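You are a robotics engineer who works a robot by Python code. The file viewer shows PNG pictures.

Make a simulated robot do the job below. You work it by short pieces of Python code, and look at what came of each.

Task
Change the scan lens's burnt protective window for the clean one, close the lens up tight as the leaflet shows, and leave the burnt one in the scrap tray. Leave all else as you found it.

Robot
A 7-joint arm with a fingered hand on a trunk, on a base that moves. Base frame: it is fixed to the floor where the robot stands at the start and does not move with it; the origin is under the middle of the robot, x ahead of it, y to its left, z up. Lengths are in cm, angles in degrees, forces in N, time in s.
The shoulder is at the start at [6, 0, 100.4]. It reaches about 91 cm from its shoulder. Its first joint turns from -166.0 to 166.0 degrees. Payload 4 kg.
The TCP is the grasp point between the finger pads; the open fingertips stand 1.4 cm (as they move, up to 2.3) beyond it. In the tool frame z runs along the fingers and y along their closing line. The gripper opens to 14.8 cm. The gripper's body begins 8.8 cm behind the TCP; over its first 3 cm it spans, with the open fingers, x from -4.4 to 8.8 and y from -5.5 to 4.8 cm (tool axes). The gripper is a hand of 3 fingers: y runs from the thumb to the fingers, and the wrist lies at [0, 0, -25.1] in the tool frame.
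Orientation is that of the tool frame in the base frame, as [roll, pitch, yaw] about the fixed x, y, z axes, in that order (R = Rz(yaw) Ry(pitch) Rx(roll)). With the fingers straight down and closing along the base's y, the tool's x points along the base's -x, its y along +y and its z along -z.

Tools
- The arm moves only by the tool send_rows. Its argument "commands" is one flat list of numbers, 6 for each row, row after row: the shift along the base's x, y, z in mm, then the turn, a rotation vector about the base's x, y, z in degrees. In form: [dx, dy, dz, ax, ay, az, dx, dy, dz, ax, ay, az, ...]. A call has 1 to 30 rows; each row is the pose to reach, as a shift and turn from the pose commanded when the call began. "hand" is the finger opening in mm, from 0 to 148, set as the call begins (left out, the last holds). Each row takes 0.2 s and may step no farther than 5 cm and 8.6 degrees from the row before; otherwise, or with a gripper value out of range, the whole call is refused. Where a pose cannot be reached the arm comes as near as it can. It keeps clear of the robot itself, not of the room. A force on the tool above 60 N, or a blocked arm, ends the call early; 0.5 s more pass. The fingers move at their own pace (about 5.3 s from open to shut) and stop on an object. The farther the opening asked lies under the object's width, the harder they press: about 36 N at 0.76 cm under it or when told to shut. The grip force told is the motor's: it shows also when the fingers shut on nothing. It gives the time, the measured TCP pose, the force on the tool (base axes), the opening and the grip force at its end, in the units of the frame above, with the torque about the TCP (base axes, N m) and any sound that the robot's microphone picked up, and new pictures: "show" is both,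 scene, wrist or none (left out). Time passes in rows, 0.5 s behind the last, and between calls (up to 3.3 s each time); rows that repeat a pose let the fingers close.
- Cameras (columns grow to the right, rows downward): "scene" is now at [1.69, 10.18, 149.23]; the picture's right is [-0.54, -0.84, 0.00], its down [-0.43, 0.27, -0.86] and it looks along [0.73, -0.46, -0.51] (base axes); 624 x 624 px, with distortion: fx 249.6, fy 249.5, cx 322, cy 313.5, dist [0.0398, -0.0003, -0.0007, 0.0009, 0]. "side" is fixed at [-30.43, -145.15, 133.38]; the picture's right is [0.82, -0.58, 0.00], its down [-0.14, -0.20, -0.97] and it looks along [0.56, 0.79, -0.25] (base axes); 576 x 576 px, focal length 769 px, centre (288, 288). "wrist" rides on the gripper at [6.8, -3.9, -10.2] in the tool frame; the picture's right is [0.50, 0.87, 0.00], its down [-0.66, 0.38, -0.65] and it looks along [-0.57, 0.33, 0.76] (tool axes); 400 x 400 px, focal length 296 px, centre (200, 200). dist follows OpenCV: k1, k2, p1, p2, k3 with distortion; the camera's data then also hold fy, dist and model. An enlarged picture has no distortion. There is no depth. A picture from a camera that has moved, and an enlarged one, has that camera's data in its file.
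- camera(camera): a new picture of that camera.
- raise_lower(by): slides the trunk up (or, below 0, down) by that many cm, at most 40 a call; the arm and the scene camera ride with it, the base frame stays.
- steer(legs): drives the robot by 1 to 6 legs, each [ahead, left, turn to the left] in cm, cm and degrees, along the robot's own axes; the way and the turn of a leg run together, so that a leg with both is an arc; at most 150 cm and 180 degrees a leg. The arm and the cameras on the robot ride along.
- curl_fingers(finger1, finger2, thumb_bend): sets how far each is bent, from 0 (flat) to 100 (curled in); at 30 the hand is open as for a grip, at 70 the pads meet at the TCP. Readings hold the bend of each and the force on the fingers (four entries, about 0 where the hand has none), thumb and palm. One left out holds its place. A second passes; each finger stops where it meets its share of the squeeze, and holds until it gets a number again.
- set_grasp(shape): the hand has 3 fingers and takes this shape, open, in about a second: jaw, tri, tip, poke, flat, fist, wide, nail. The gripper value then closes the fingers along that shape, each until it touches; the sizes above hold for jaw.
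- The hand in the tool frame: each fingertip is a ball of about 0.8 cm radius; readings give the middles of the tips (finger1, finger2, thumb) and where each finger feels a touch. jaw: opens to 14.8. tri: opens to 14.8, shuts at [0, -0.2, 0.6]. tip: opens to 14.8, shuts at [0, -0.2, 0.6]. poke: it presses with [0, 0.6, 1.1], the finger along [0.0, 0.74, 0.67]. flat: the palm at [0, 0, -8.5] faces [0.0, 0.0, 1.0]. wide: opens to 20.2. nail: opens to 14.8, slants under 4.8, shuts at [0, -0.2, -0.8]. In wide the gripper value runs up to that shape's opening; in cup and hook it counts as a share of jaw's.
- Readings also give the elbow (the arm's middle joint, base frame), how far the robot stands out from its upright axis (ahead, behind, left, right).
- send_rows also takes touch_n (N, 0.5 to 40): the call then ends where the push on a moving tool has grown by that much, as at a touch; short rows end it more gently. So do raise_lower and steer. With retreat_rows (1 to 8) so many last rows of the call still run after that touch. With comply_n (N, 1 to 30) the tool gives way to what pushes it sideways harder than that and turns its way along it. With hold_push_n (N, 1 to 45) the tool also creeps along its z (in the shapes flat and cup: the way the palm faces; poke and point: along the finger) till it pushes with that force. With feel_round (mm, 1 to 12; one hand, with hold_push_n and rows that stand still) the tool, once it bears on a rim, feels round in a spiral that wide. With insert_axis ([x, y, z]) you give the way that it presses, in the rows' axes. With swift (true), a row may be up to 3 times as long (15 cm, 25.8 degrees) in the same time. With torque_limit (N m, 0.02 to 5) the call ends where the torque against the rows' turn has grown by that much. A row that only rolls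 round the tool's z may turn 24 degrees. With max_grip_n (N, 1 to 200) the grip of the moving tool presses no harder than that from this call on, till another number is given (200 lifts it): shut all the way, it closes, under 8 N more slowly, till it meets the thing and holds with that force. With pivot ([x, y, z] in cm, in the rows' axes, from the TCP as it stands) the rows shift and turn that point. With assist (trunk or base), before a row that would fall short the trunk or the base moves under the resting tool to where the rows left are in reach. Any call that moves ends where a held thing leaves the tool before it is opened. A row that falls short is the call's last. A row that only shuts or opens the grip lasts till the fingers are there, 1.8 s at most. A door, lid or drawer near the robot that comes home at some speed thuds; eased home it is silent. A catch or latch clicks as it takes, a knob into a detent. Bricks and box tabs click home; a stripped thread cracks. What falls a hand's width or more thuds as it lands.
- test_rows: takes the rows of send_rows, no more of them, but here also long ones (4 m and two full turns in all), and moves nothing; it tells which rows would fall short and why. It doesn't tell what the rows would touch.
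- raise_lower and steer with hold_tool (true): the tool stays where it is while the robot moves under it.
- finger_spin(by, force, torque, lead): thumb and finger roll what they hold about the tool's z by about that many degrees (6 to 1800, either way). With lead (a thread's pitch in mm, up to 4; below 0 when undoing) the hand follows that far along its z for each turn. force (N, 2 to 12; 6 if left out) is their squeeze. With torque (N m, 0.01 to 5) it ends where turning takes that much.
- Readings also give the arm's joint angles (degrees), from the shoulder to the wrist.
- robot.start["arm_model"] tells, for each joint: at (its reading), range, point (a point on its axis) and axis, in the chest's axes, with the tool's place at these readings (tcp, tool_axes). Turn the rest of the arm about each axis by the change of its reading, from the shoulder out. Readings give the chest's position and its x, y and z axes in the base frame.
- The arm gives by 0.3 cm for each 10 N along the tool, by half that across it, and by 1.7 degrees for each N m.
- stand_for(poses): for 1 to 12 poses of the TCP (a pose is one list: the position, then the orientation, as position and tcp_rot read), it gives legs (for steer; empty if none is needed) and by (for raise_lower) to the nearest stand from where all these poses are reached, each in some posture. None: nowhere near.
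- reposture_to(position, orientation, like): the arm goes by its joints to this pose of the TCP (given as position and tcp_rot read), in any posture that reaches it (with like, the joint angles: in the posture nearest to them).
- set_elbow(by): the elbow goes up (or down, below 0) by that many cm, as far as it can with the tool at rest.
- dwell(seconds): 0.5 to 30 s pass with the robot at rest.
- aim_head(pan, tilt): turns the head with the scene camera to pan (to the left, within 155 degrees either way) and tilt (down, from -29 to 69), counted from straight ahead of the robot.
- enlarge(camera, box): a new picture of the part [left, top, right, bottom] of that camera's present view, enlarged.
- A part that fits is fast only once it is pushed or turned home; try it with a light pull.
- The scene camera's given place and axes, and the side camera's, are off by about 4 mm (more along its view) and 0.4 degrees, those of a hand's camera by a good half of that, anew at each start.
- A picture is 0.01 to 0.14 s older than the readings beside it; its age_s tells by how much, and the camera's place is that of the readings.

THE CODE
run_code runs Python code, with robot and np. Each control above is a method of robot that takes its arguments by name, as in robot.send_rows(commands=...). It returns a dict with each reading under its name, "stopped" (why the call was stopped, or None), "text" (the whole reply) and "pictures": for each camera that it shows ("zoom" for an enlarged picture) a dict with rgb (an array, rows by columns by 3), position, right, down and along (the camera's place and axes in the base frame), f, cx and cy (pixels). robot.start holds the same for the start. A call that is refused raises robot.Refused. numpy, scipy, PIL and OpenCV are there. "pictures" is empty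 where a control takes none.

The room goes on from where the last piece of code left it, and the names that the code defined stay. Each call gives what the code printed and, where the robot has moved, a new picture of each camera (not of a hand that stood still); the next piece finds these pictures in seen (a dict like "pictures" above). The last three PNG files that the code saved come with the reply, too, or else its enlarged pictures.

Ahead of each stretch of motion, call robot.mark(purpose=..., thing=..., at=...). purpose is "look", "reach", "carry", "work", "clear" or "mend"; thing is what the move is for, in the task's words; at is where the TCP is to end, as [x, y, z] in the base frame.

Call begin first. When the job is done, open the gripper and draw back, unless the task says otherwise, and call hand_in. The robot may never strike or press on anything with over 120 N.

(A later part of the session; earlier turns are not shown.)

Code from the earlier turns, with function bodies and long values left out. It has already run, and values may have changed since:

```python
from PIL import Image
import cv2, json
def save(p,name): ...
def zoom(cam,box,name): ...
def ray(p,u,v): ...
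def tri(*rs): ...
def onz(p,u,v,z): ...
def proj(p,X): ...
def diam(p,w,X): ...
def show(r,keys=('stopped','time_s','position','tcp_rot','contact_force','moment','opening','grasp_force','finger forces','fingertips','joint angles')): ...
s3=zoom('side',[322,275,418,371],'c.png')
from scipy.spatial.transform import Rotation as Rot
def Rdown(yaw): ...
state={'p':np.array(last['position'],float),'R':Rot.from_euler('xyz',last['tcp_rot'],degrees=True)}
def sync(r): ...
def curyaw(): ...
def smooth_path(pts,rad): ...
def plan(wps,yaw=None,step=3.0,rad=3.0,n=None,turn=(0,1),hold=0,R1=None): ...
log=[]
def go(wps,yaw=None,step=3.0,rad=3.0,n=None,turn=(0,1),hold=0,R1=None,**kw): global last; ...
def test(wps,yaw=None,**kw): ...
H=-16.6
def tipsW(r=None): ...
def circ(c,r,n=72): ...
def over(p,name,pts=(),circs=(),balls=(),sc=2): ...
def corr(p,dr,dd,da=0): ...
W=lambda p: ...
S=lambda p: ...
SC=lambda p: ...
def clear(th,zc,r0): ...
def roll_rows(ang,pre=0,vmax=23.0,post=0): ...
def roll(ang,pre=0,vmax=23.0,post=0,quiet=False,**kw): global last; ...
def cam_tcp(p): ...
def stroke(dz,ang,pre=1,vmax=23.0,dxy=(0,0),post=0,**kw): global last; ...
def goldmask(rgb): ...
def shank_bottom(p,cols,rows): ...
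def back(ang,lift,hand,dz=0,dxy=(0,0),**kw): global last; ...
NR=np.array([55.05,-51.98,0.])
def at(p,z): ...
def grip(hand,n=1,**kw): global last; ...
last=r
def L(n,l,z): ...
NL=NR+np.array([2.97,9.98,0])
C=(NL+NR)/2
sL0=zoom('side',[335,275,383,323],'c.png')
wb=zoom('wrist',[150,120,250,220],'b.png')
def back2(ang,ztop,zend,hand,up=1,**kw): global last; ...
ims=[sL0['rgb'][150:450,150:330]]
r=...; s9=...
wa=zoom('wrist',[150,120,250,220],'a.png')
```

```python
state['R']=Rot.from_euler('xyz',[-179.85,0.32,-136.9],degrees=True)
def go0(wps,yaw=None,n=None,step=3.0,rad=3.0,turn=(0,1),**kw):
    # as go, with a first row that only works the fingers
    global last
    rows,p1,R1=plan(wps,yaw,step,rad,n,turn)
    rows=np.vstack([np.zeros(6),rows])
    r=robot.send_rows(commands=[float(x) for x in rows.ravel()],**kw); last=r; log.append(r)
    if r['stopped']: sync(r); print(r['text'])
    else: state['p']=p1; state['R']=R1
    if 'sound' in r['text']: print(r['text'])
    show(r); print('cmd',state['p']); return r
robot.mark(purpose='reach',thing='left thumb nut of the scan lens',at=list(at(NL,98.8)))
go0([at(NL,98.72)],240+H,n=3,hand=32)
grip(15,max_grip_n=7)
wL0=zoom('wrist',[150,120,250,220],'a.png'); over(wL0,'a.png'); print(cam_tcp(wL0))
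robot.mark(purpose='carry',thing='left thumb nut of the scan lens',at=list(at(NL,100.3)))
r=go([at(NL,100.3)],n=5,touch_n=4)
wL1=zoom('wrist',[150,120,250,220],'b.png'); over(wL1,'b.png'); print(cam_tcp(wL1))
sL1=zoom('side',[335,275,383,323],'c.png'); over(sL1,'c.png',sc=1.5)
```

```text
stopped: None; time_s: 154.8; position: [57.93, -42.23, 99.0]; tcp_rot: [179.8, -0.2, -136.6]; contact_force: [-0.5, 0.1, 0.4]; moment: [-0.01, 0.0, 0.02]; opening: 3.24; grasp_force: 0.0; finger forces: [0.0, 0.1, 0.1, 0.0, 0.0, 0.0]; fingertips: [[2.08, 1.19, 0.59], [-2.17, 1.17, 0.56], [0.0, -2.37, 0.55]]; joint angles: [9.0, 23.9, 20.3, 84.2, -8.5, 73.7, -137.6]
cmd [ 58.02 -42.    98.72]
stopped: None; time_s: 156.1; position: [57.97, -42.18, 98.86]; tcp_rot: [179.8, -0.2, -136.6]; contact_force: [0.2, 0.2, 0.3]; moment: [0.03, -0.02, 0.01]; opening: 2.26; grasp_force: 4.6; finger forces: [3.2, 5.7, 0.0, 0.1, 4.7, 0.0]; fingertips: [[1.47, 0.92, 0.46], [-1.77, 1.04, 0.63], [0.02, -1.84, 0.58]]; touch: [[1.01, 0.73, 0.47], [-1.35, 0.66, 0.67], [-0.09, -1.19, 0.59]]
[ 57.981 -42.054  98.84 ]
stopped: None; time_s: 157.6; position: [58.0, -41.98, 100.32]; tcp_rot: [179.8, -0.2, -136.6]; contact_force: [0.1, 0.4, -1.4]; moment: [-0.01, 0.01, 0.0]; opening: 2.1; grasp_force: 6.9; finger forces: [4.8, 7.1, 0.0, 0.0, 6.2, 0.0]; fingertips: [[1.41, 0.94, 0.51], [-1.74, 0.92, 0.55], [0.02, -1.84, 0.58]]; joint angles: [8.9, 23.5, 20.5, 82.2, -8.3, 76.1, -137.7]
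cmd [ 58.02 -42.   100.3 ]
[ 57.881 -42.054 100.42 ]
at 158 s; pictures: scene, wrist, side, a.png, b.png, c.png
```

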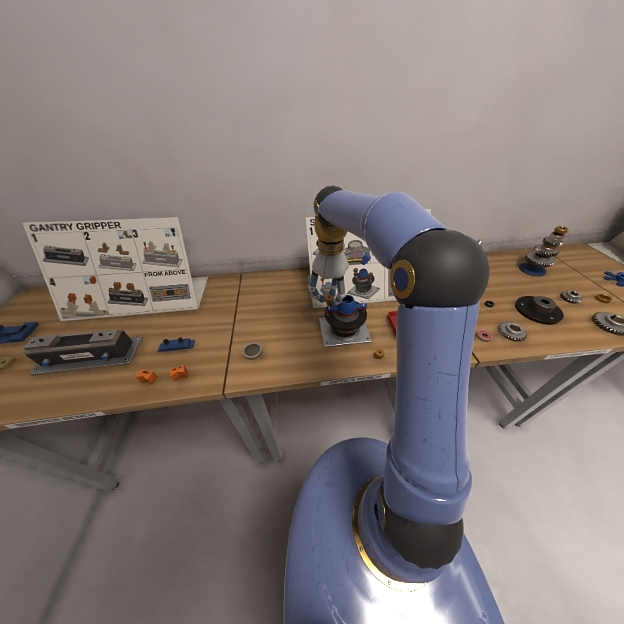

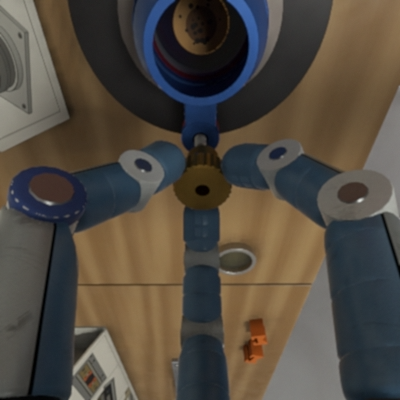

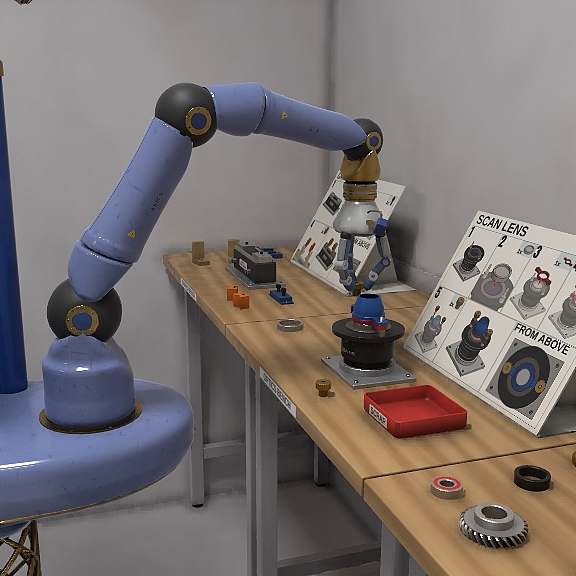

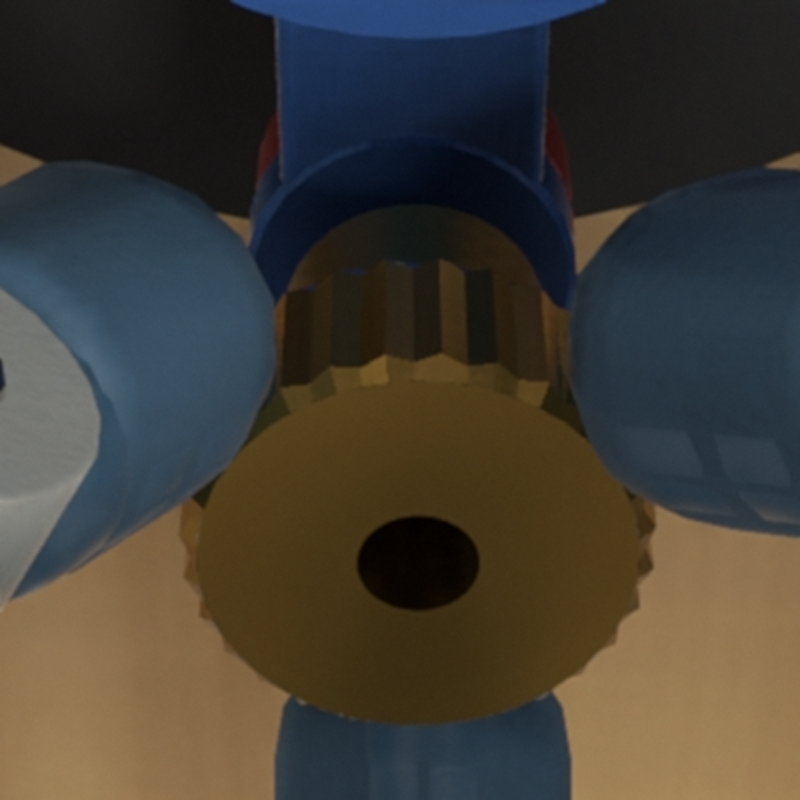

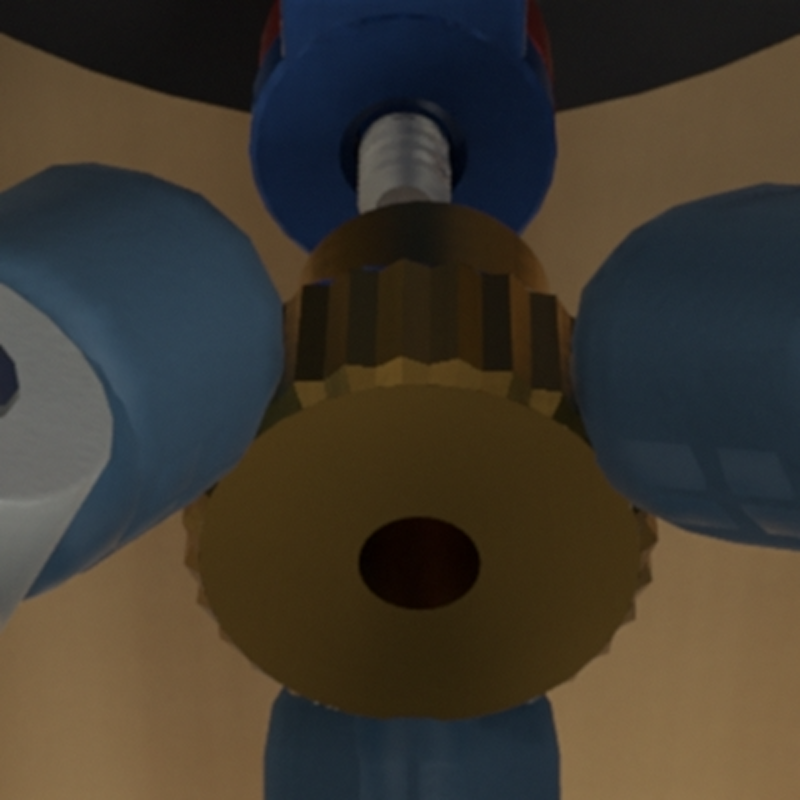

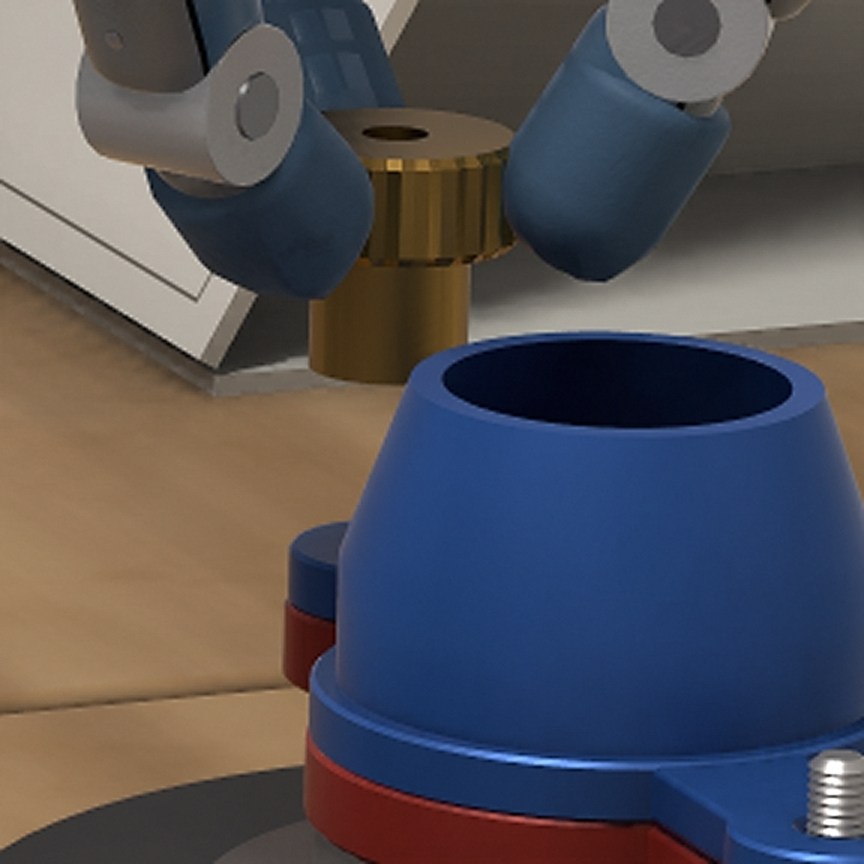

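```python
PL=L(-11.5,8,0)
robot.mark(purpose='carry',thing='left thumb nut of the scan lens',at=list(at(PL,87.3)))
r=go([at(PL,101),at(PL,88.0)],210+H,step=3.0,rad=4,turn=(0.1,0.8))
r=go([at(PL,86.9)],n=7,touch_n=2.5)
wPL=zoom('wrist',[150,120,250,220],'b.png'); over(wPL,'b.png'); print(cam_tcp(wPL))
s9=zoom('side',[260,325,340,405],'a.png'); over(s9,'a.png',sc=1.5)
```

```text
stopped: None; time_s: 160.4; position: [47.83, -36.26, 88.11]; tcp_rot: [179.9, -0.5, -166.1]; contact_force: [-0.9, -0.9, -0.3]; moment: [0.02, -0.01, -0.01]; opening: 2.14; grasp_force: 4.8; finger forces: [3.7, 5.8, 0.0, 0.1, 5.0, 0.0]; fingertips: [[1.39, 0.89, 0.56], [-1.64, 0.98, 0.58], [0.02, -1.84, 0.58]]; joint angles: [5.3, 14.0, 19.3, 119.1, -6.2, 48.2, -102.6]
cmd [ 47.8   -36.038  88.   ]
time_s: 162.1
position: [47.85, -36.18, 87.5]
tcp_rot: [-180.0, -0.5, -166.1]
contact_force: [-0.6, -0.2, -0.2]
moment: [0.02, 0.02, 0.03]
opening: 2.21
grasp_force: 5.5
shape: tip
bend: [65.0, 64.0, 64.0]
finger forces: [4.2, 6.4, 0.1, 0.0, 5.6, 0.0]
fingertips: [[1.39, 0.89, 0.56], [-1.64, 0.83, 0.6], [0.02, -1.84, 0.58]]
touch: [[0.96, 0.69, 0.62], [-1.31, 0.59, 0.56], [0.06, -1.29, 0.61]]
joint angles: [5.1, 14.6, 19.2, 119.5, -6.6, 47.3, -102.3]
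elbow: [22.06, -36.23, 131.98]
joints allow a turn about the tool's z of: [290.0, -120.0]
trunk travel left (down, up): [-43.9, 15.1]
robot x, y, heading: [4.72, -31.46, -16.5]
stands out: [48.2, 34.5, 32.8, 30.9]
chest position: [4.72, -31.41, 100.43]
chest axes: [[0.9594, -0.2821, 0.0], [0.2821, 0.9594, -0.0001], [0.0, 0.0001, 1.0]]
head pan, tilt: [-8.1, 44.9]
stopped in row 6: the force on the tool changed by as much as was asked; the commanded pose now lies on the row's line, as far along as the tool gotstopped: stopped in row 6: the force on the tool changed by as much as was asked; the commanded pose now lies on the row's line, as far along as the tool got; time_s: 162.1; position: [47.85, -36.18, 87.5]; tcp_rot: [-180.0, -0.5, -166.1]; contact_force: [-0.6, -0.2, -0.2]; moment: [0.02, 0.02, 0.03]; opening: 2.21; grasp_force: 5.5; finger forces: [4.2, 6.4, 0.1, 0.0, 5.6, 0.0]; fingertips: [[1.39, 0.89, 0.56], [-1.64, 0.83, 0.6], [0.02, -1.84, 0.58]]; joint angles: [5.1, 14.6, 19.2, 119.5, -6.6, 47.3, -102.3]
cmd [ 47.85 -36.18  87.5 ]
[ 47.797 -36.102  87.671]
at 162 s; pictures: scene, wrist, side, b.png, a.png
```

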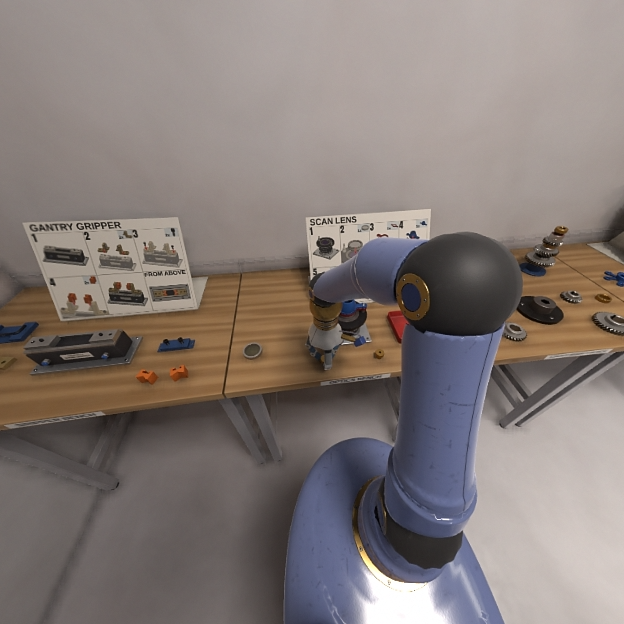

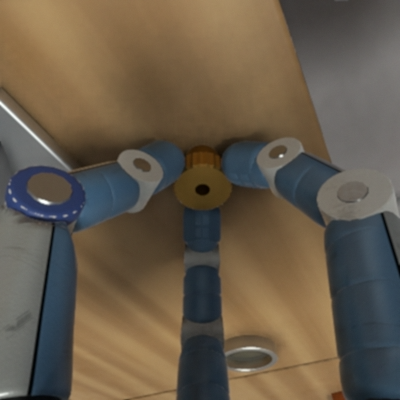

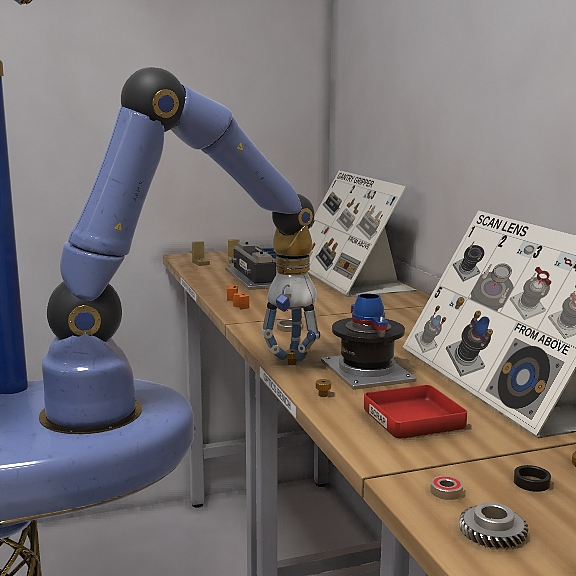

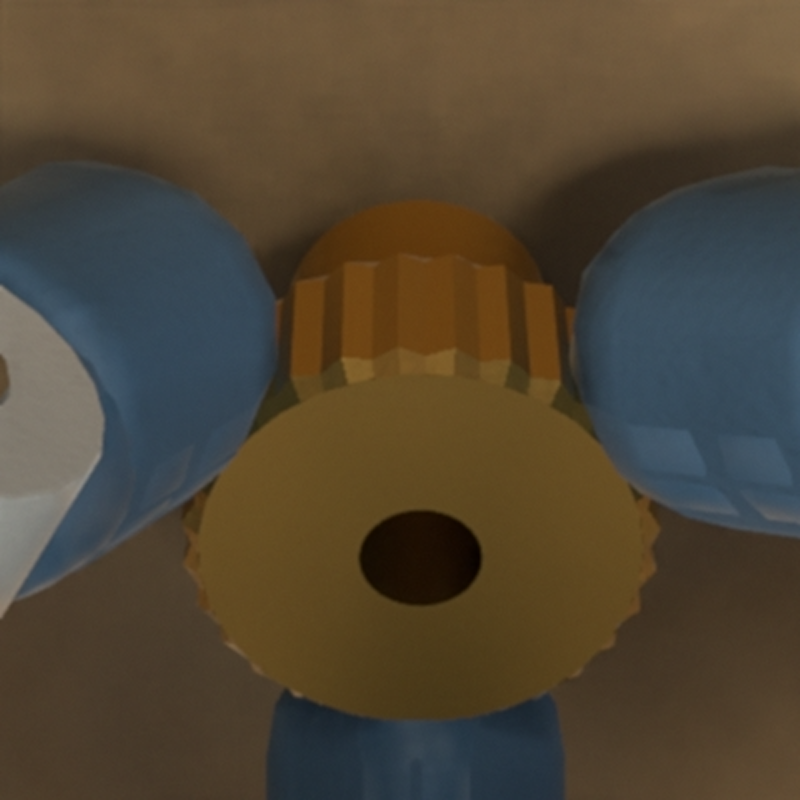

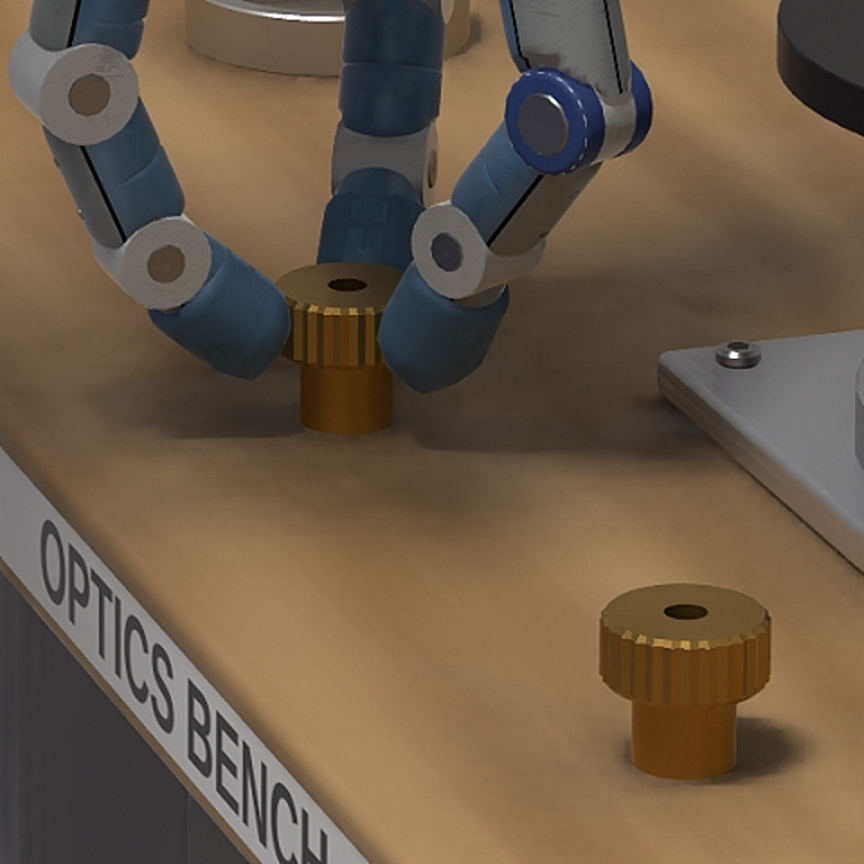

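```python
def z_at(p,u,v,xy):
    o,d=ray(p,u,v); t=((np.array(xy[:2])-o[:2])@d[:2])/(d[:2]@d[:2]); return o+t*d
print(z_at(S(s9),685/1.5,611/1.5,[43.23,-51.42]), z_at(S(s9),347/1.5,285/1.5,[47.83,-36.17]))
print(z_at(S(s3),360,193,[55.08,-52.02]), z_at(S(s3),210,104,[58.04,-42.06]))
```

```text
[ 43.167 -51.371  87.416] [ 47.76  -36.12   87.462]
[ 55.067 -52.008  98.357] [ 58.005 -42.03   98.389]
at 162 s; pictures: none, as the robot has not moved
```

```python
state['p']=at(PL,87.48); state['R']=Rot.from_euler('xyz',[179.95,-0.35,-166.3],degrees=True)
robot.mark(purpose='clear',thing='left thumb nut of the scan lens',at=list(at(PL,92)))
grip(34)
robot.mark(purpose='reach',thing='blue nozzle of the scan lens',at=list(at(C,97.3)))
r=go([at(PL,103),at(C,103),at(C,99.3)],210+H,step=3.2,rad=[4,2.0],hand=66)
wb=zoom('wrist',[0,0,400,400],'b.png'); over(W(wb),'b.png',circs=[(at(C,98.95),1.87),(at(C,95.9),2.83)],pts=[at(NR,96.6),at(NL,96.6)]); print(cam_tcp(wb))
s9=zoom('side',[270,260,420,410],'a.png'); over(s9,'a.png',sc=1.5)
```

```text
stopped: None; time_s: 163.2; position: [47.86, -36.17, 87.49]; tcp_rot: [-180.0, -0.5, -166.1]; contact_force: [0.2, -0.5, -0.1]; moment: [0.0, 0.01, 0.01]; opening: 3.3; grasp_force: 0.1; finger forces: [0.1, 0.0, 0.0, 0.0, 0.0, 0.0]; fingertips: [[2.08, 1.25, 0.64], [-2.26, 1.21, 0.59], [-0.01, -2.55, 0.64]]; touch: None
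stopped: None; time_s: 166.5; position: [56.48, -47.12, 99.29]; tcp_rot: [-179.9, -0.2, -166.6]; contact_force: [-0.4, -0.2, -0.2]; moment: [0.02, -0.03, 0.01]; opening: 6.47; grasp_force: 0.0; finger forces: [0.1, 0.0, 0.0, 0.0, 0.1, 0.0]; fingertips: [[3.47, 1.97, 0.59], [-3.47, 2.01, 0.61], [-0.01, -4.13, 0.56]]; joint angles: [11.5, 22.9, 15.3, 84.2, -6.2, 73.7, -115.4]
cmd [ 56.535 -46.99   99.3  ]
[ 56.531 -47.1    99.32 ]
at 167 s; pictures: scene, wrist, side, b.png, a.png
```

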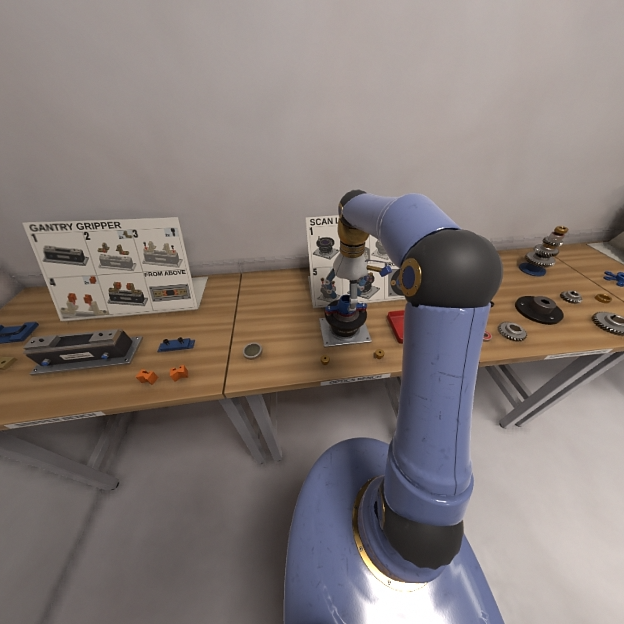

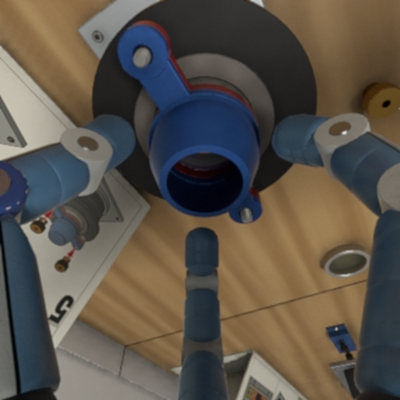

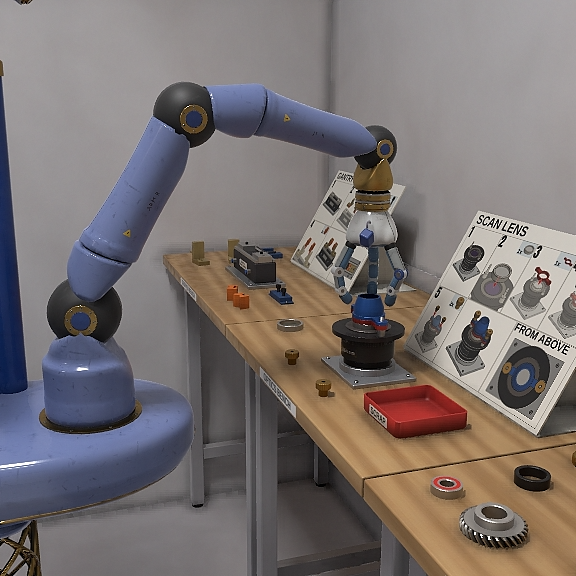

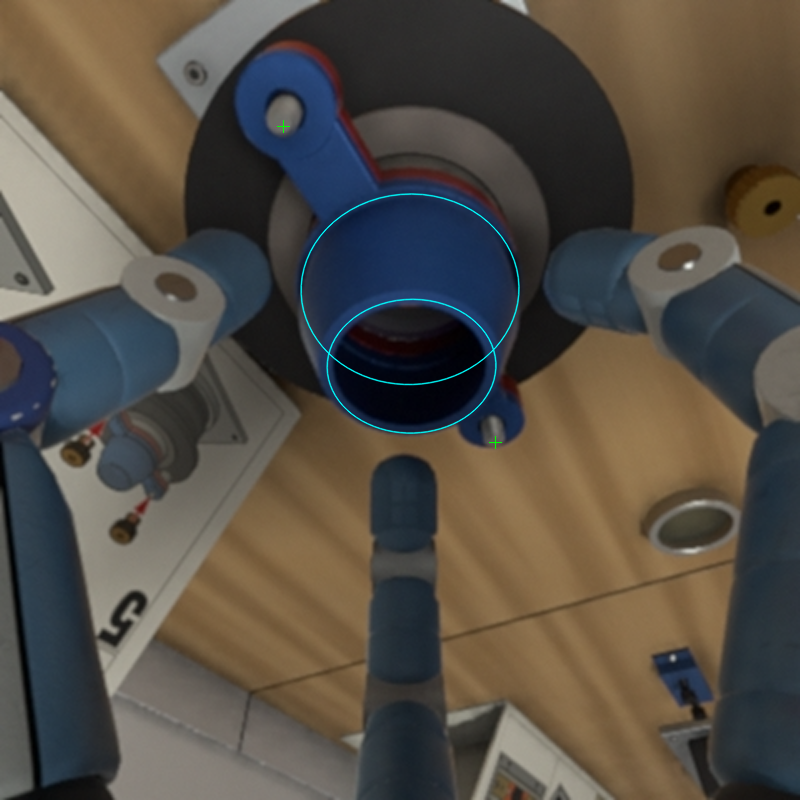

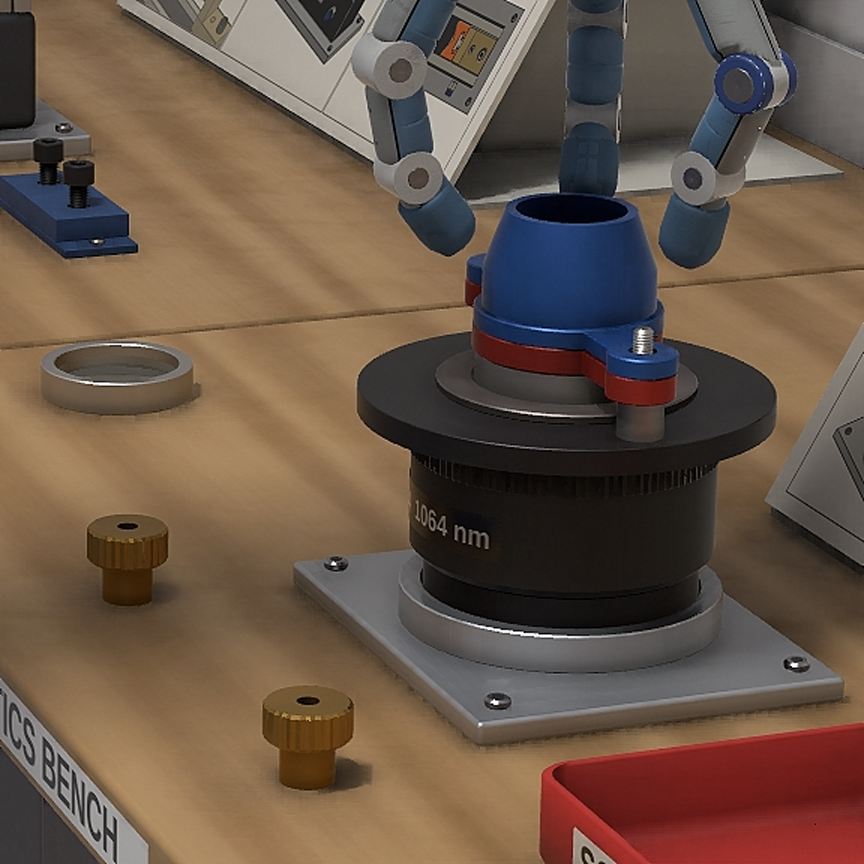

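```python
CC=C+[0.03,0.06,0]
r=go([at(CC,97.35)],n=5,touch_n=6,hand=60)
grip(35,n=2,max_grip_n=9)
def refs(tag=None):
    d={'w':zoom('wrist',[70,10,330,270],'a.png'),'s':zoom('side',[325,265,421,361],'b.png'),'h':zoom('scene',[315,275,380,340],'c.png'),'p':state['p'].copy(),'r':last}
    over(d['w'],'a.png'); over(d['s'],'b.png',sc=1.5); over(d['h'],'c.png',sc=1.3); print(cam_tcp(d['w'])); return d
noz0=refs()
robot.mark(purpose='carry',thing='blue nozzle of the scan lens',at=list(at(CC,99.0)))
r=go([at(CC,99.0)],n=5,touch_n=6)
noz1=refs()
```

```text
stopped: None; time_s: 167.8; position: [56.56, -47.02, 97.41]; tcp_rot: [-179.9, -0.2, -166.6]; contact_force: [0.7, 1.3, 0.2]; moment: [0.0, 0.02, 0.02]; opening: 6.07; grasp_force: 0.0; finger forces: [0.0, 0.0, 0.0, 0.0, 0.0, 0.0]; fingertips: [[3.3, 1.9, 0.53], [-3.36, 1.89, 0.54], [0.0, -3.75, 0.62]]; joint angles: [11.4, 23.6, 15.2, 86.7, -6.5, 70.7, -115.0]
cmd [ 56.565 -46.93   97.35 ]
stopped: None; time_s: 168.9; position: [56.56, -46.99, 97.36]; tcp_rot: [-179.9, -0.2, -166.6]; contact_force: [-1.1, 0.6, -0.2]; moment: [0.02, 0.0, 0.01]; opening: 5.14; grasp_force: 8.7; finger forces: [7.3, 7.1, 0.0, 0.0, 6.0, 0.0]; fingertips: [[2.64, 1.66, 0.55], [-2.73, 1.58, 0.52], [0.04, -3.21, 0.52]]; touch: [[2.31, 1.33, 0.41], [-2.31, 1.19, 0.52], [0.03, -2.68, 0.54]]
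[ 56.501 -46.99   97.42 ]
stopped: None; time_s: 170.4; position: [56.57, -47.02, 99.06]; tcp_rot: [-179.9, -0.1, -166.6]; contact_force: [0.3, 0.1, -0.6]; moment: [0.02, 0.0, -0.05]; opening: 5.14; grasp_force: 9.1; finger forces: [7.0, 7.0, 0.0, 0.0, 6.4, 0.0]; fingertips: [[2.71, 1.49, 0.51], [-2.73, 1.58, 0.52], [0.04, -3.21, 0.52]]; joint angles: [11.5, 22.9, 15.3, 84.8, -6.3, 73.2, -115.2]
cmd [ 56.565 -46.93   99.   ]
[ 56.521 -46.97   99.14 ]
at 170 s; pictures: scene, wrist, side, a.png, b.png, c.png
```

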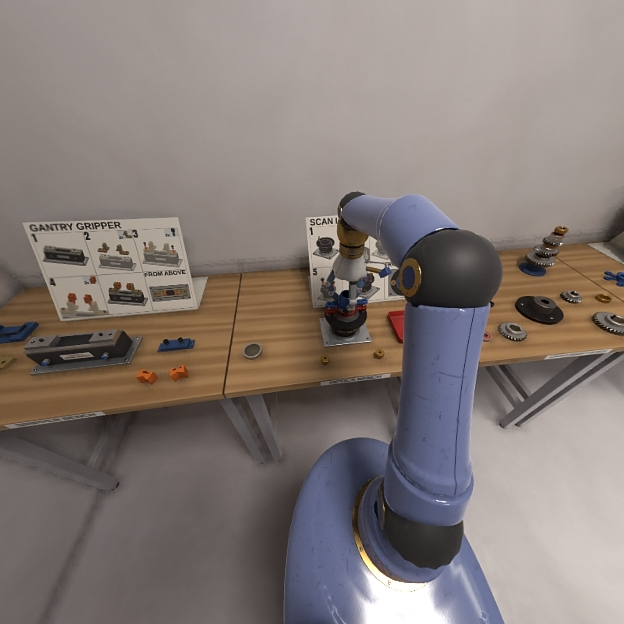

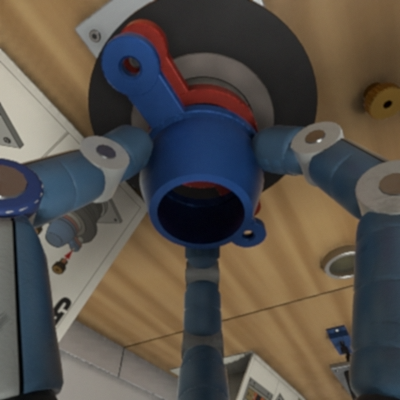

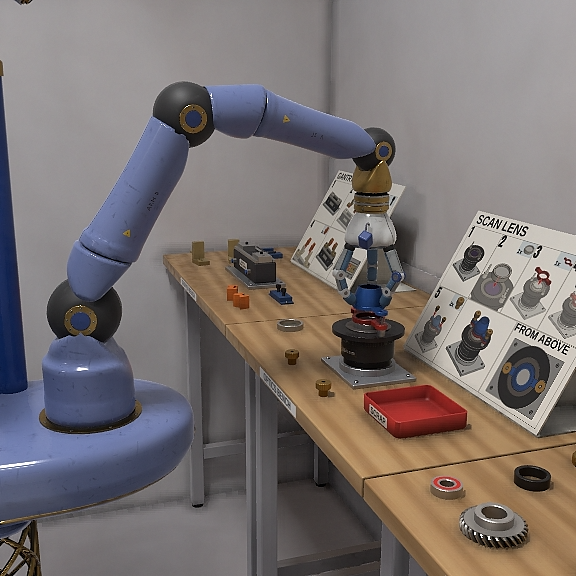

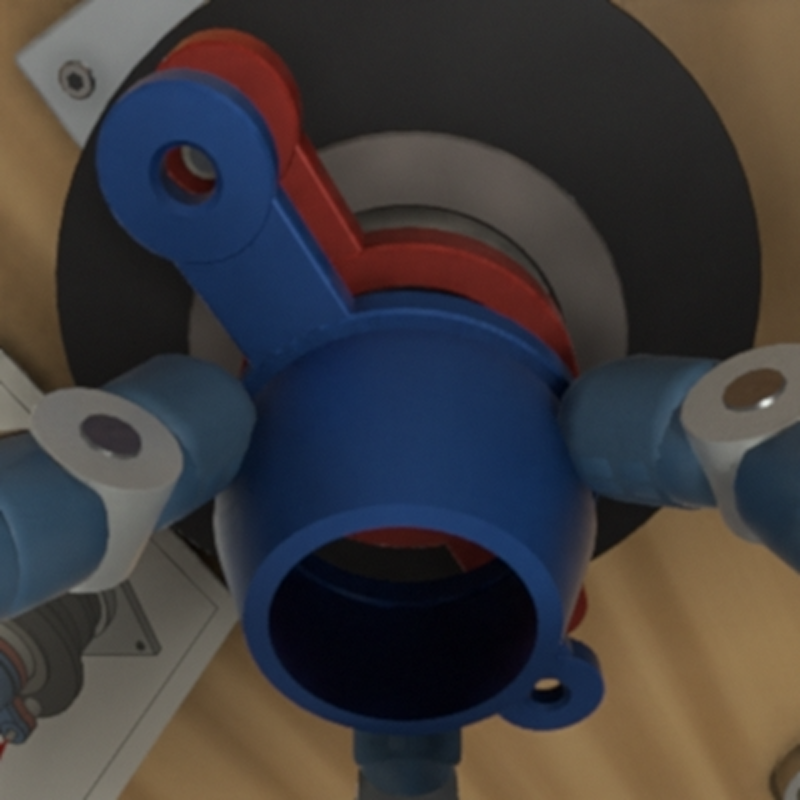

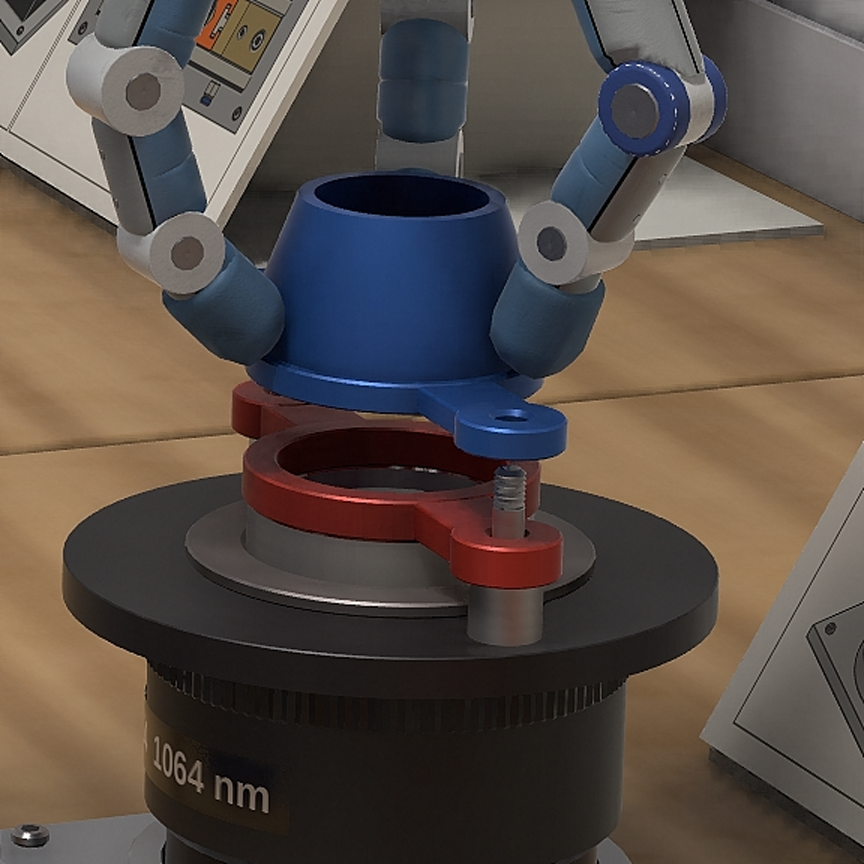

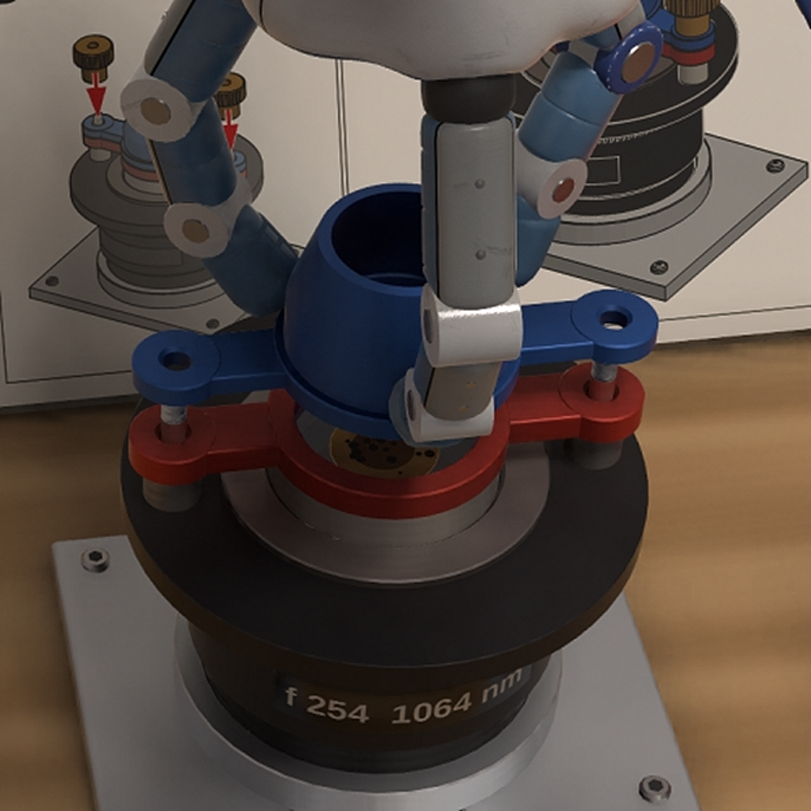

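```python
PN=L(6.0,18,0)
test([at(CC,101),at(PN,101),at(PN,86.6)])
robot.mark(purpose='carry',thing='blue nozzle of the scan lens',at=list(at(PN,86.9)))
r=go([at(CC,101),at(PN,101),at(PN,87.6)],step=3.0,rad=[1.8,3.5])
r=go([at(PN,86.5)],n=7,touch_n=3)
nozP=zoom('wrist',[70,10,330,270],'a.png'); over(nozP,'a.png'); print(cam_tcp(nozP))
s9=zoom('scene',[235,265,385,415],'b.png')
```

```text
17 every row is in reach
fingertips at the last pose, as now bent (base frame): [[64.4, -30.7, 86.1], [69.8, -29.4, 86.1], [68.2, -34.7, 86.1]]
stopped: None; time_s: 174.3; position: [67.43, -31.58, 87.64]; tcp_rot: [179.8, 0.1, -166.6]; contact_force: [-0.4, 0.1, -0.4]; moment: [-0.02, 0.03, -0.02]; opening: 5.09; grasp_force: 9.0; finger forces: [6.3, 7.0, 0.0, 0.0, 6.9, 0.0]; fingertips: [[2.71, 1.49, 0.51], [-2.85, 1.49, 0.47], [-0.02, -3.29, 0.48]]; joint angles: [-8.4, 44.6, 16.9, 70.0, -12.5, 67.1, -94.3]
cmd [ 67.427 -31.454  87.6  ]
time_s: 175.9
position: [67.57, -31.62, 87.0]
tcp_rot: [179.8, 0.0, -166.6]
contact_force: [-0.4, -0.2, 0.4]
moment: [-0.06, 0.02, 0.0]
opening: 5.11
grasp_force: 8.4
shape: tip
bend: [57.0, 58.0, 56.0]
finger forces: [6.3, 6.8, 0.0, 0.0, 7.5, 0.0]
fingertips: [[2.74, 1.51, 0.57], [-2.68, 1.48, 0.48], [-0.02, -3.29, 0.48]]
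touch: [[2.23, 1.27, 0.63], [-2.33, 1.25, 0.5], [-0.01, -2.68, 0.51]]
joint angles: [-8.4, 45.0, 16.8, 70.2, -12.7, 66.4, -94.2]
elbow: [36.46, -35.67, 122.06]
joints allow a turn about the tool's z of: [300.0, -90.0]
trunk travel left (down, up): [-43.9, 15.1]
robot x, y, heading: [4.72, -31.46, -16.5]
stands out: [65.3, 34.5, 32.8, 30.9]
chest position: [4.72, -31.4, 100.43]
chest axes: [[0.9594, -0.2821, -0.0001], [0.2821, 0.9594, -0.0001], [0.0001, 0.0001, 1.0]]
head pan, tilt: [-8.1, 44.9]
stopped in row 6: the force on the tool changed by as much as was asked; the commanded pose now lies on the row's line, as far along as the tool gotstopped: stopped in row 6: the force on the tool changed by as much as was asked; the commanded pose now lies on the row's line, as far along as the tool got; time_s: 175.9; position: [67.57, -31.62, 87.0]; tcp_rot: [179.8, 0.0, -166.6]; contact_force: [-0.4, -0.2, 0.4]; moment: [-0.06, 0.02, 0.0]; opening: 5.11; grasp_force: 8.4; finger forces: [6.3, 6.8, 0.0, 0.0, 7.5, 0.0]; fingertips: [[2.74, 1.51, 0.57], [-2.68, 1.48, 0.48], [-0.02, -3.29, 0.48]]; joint angles: [-8.4, 45.0, 16.8, 70.2, -12.7, 66.4, -94.2]
cmd [ 67.57 -31.62  87.  ]
[ 67.343 -31.536  86.914]
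at 176 s; pictures: scene, wrist, side, a.png, b.png
```

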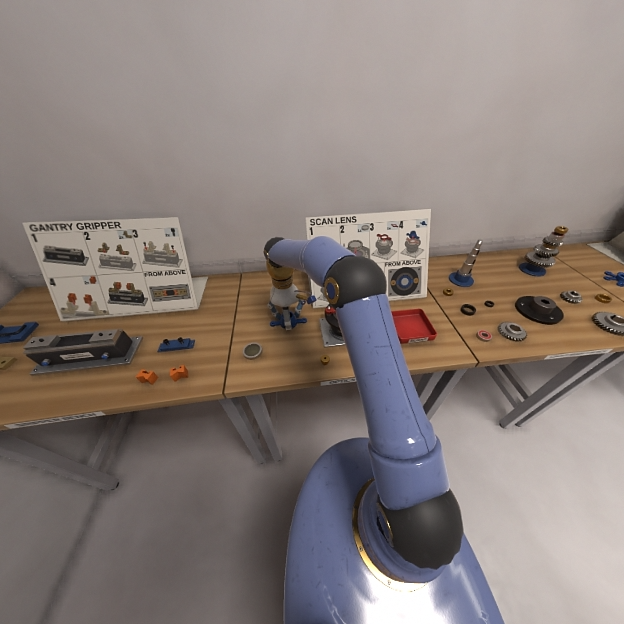

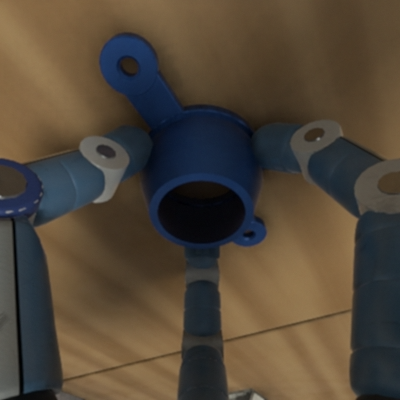

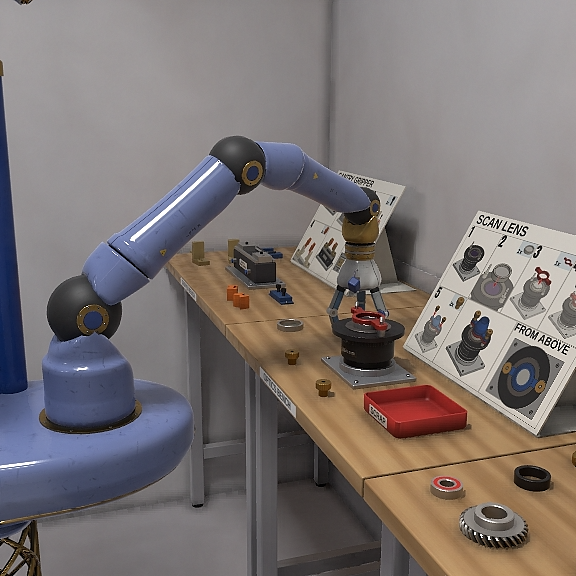

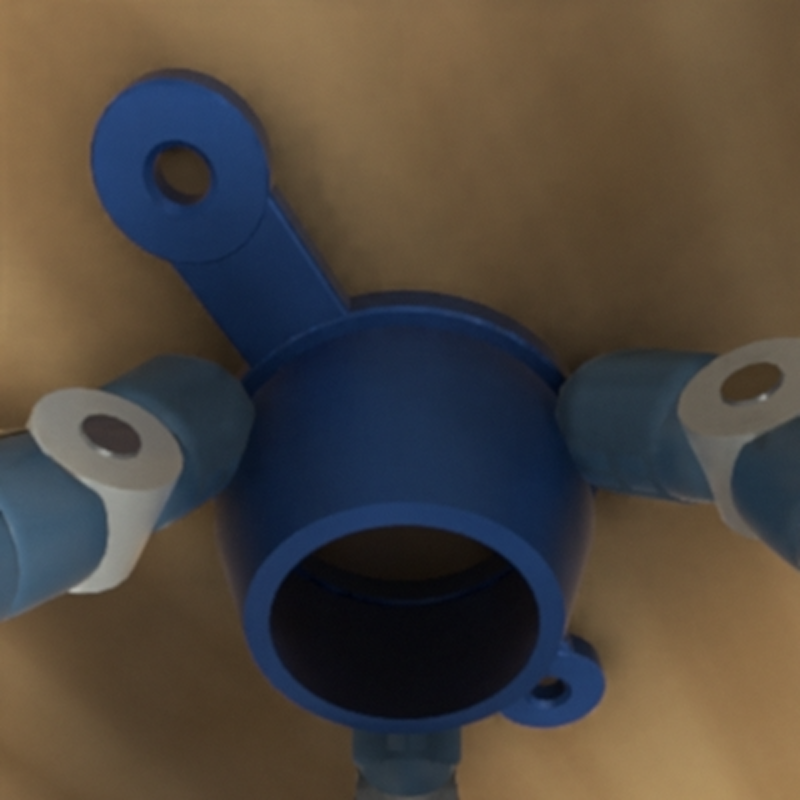

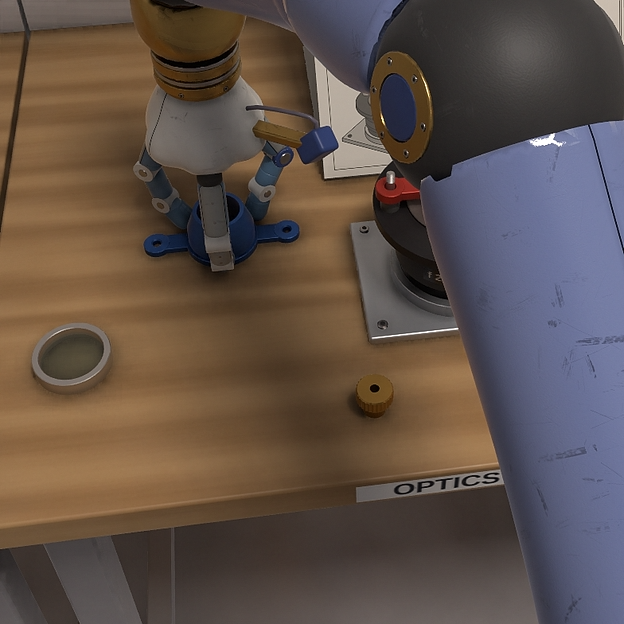

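```python
ss=S(noz1['s'])
print('ear top',z_at(ss,510/1.5,534/1.5,[55.07,-52.02]),'stud top',z_at(ss,510/1.5,467/1.5,[55.07,-52.02]))
dv=np.array([56.55+30.43,-47.03+145.15,0]); dv/=np.linalg.norm(dv); Ct=np.array([56.55,-47.03,0])
print('ear bottom',z_at(ss,507/1.5,589/1.5,np.array([55.07,-52.02,0])-1.05*dv),'ring top front',z_at(ss,391/1.5,503/1.5,Ct-2.83*dv),'ring bottom front',z_at(ss,391/1.5,541/1.5,Ct-2.83*dv),'seat',z_at(ss,391/1.5,586/1.5,Ct-2.8*dv))
state['p']=at(PN,86.92); state['R']=Rdown(210+H)
robot.mark(purpose='clear',thing='blue nozzle of the scan lens',at=list(at(PN,92)))
grip(62)
robot.mark(purpose='reach',thing='red clamp ring of the scan lens',at=list(at(C,95.8)))
r=go([at(PN,101),at(CC,101),at(CC,97.3)],step=3.2,rad=[4,2.0],hand=68)
tmp=refs()
```

```text
ear top [ 55.088 -52.037  95.326] stud top [ 55.059 -52.01   96.645]
ear bottom [ 54.36  -52.793  94.563] ring top front [ 54.654 -49.131  95.301] ring bottom front [ 54.668 -49.144  94.538] seat [ 54.706 -49.137  93.624]
stopped: None; time_s: 177.3; position: [67.57, -31.62, 86.99]; tcp_rot: [179.7, 0.1, -166.6]; contact_force: [0.3, -0.5, -0.3]; moment: [-0.03, 0.02, 0.01]; opening: 6.25; grasp_force: 0.0; finger forces: [0.1, 0.1, 0.1, 0.0, 0.0, 0.0]; fingertips: [[3.23, 1.89, 0.54], [-3.27, 1.9, 0.46], [-0.04, -3.76, 0.59]]; touch: None
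stopped: None; time_s: 181.2; position: [56.6, -47.12, 97.48]; tcp_rot: [179.7, 0.1, -166.6]; contact_force: [-0.3, 0.6, 0.6]; moment: [0.01, -0.01, -0.01]; opening: 6.77; grasp_force: 0.0; finger forces: [0.0, 0.0, 0.0, 0.0, 0.1, 0.0]; fingertips: [[3.57, 2.12, 0.6], [-3.7, 2.11, 0.6], [-0.05, -4.19, 0.55]]; joint angles: [12.8, 23.6, 16.7, 86.8, -6.7, 70.6, -115.0]
cmd [ 56.565 -46.93   97.3  ]
[ 56.381 -47.23   97.49 ]
at 181 s; pictures: scene, wrist, side, a.png, b.png, c.png
```

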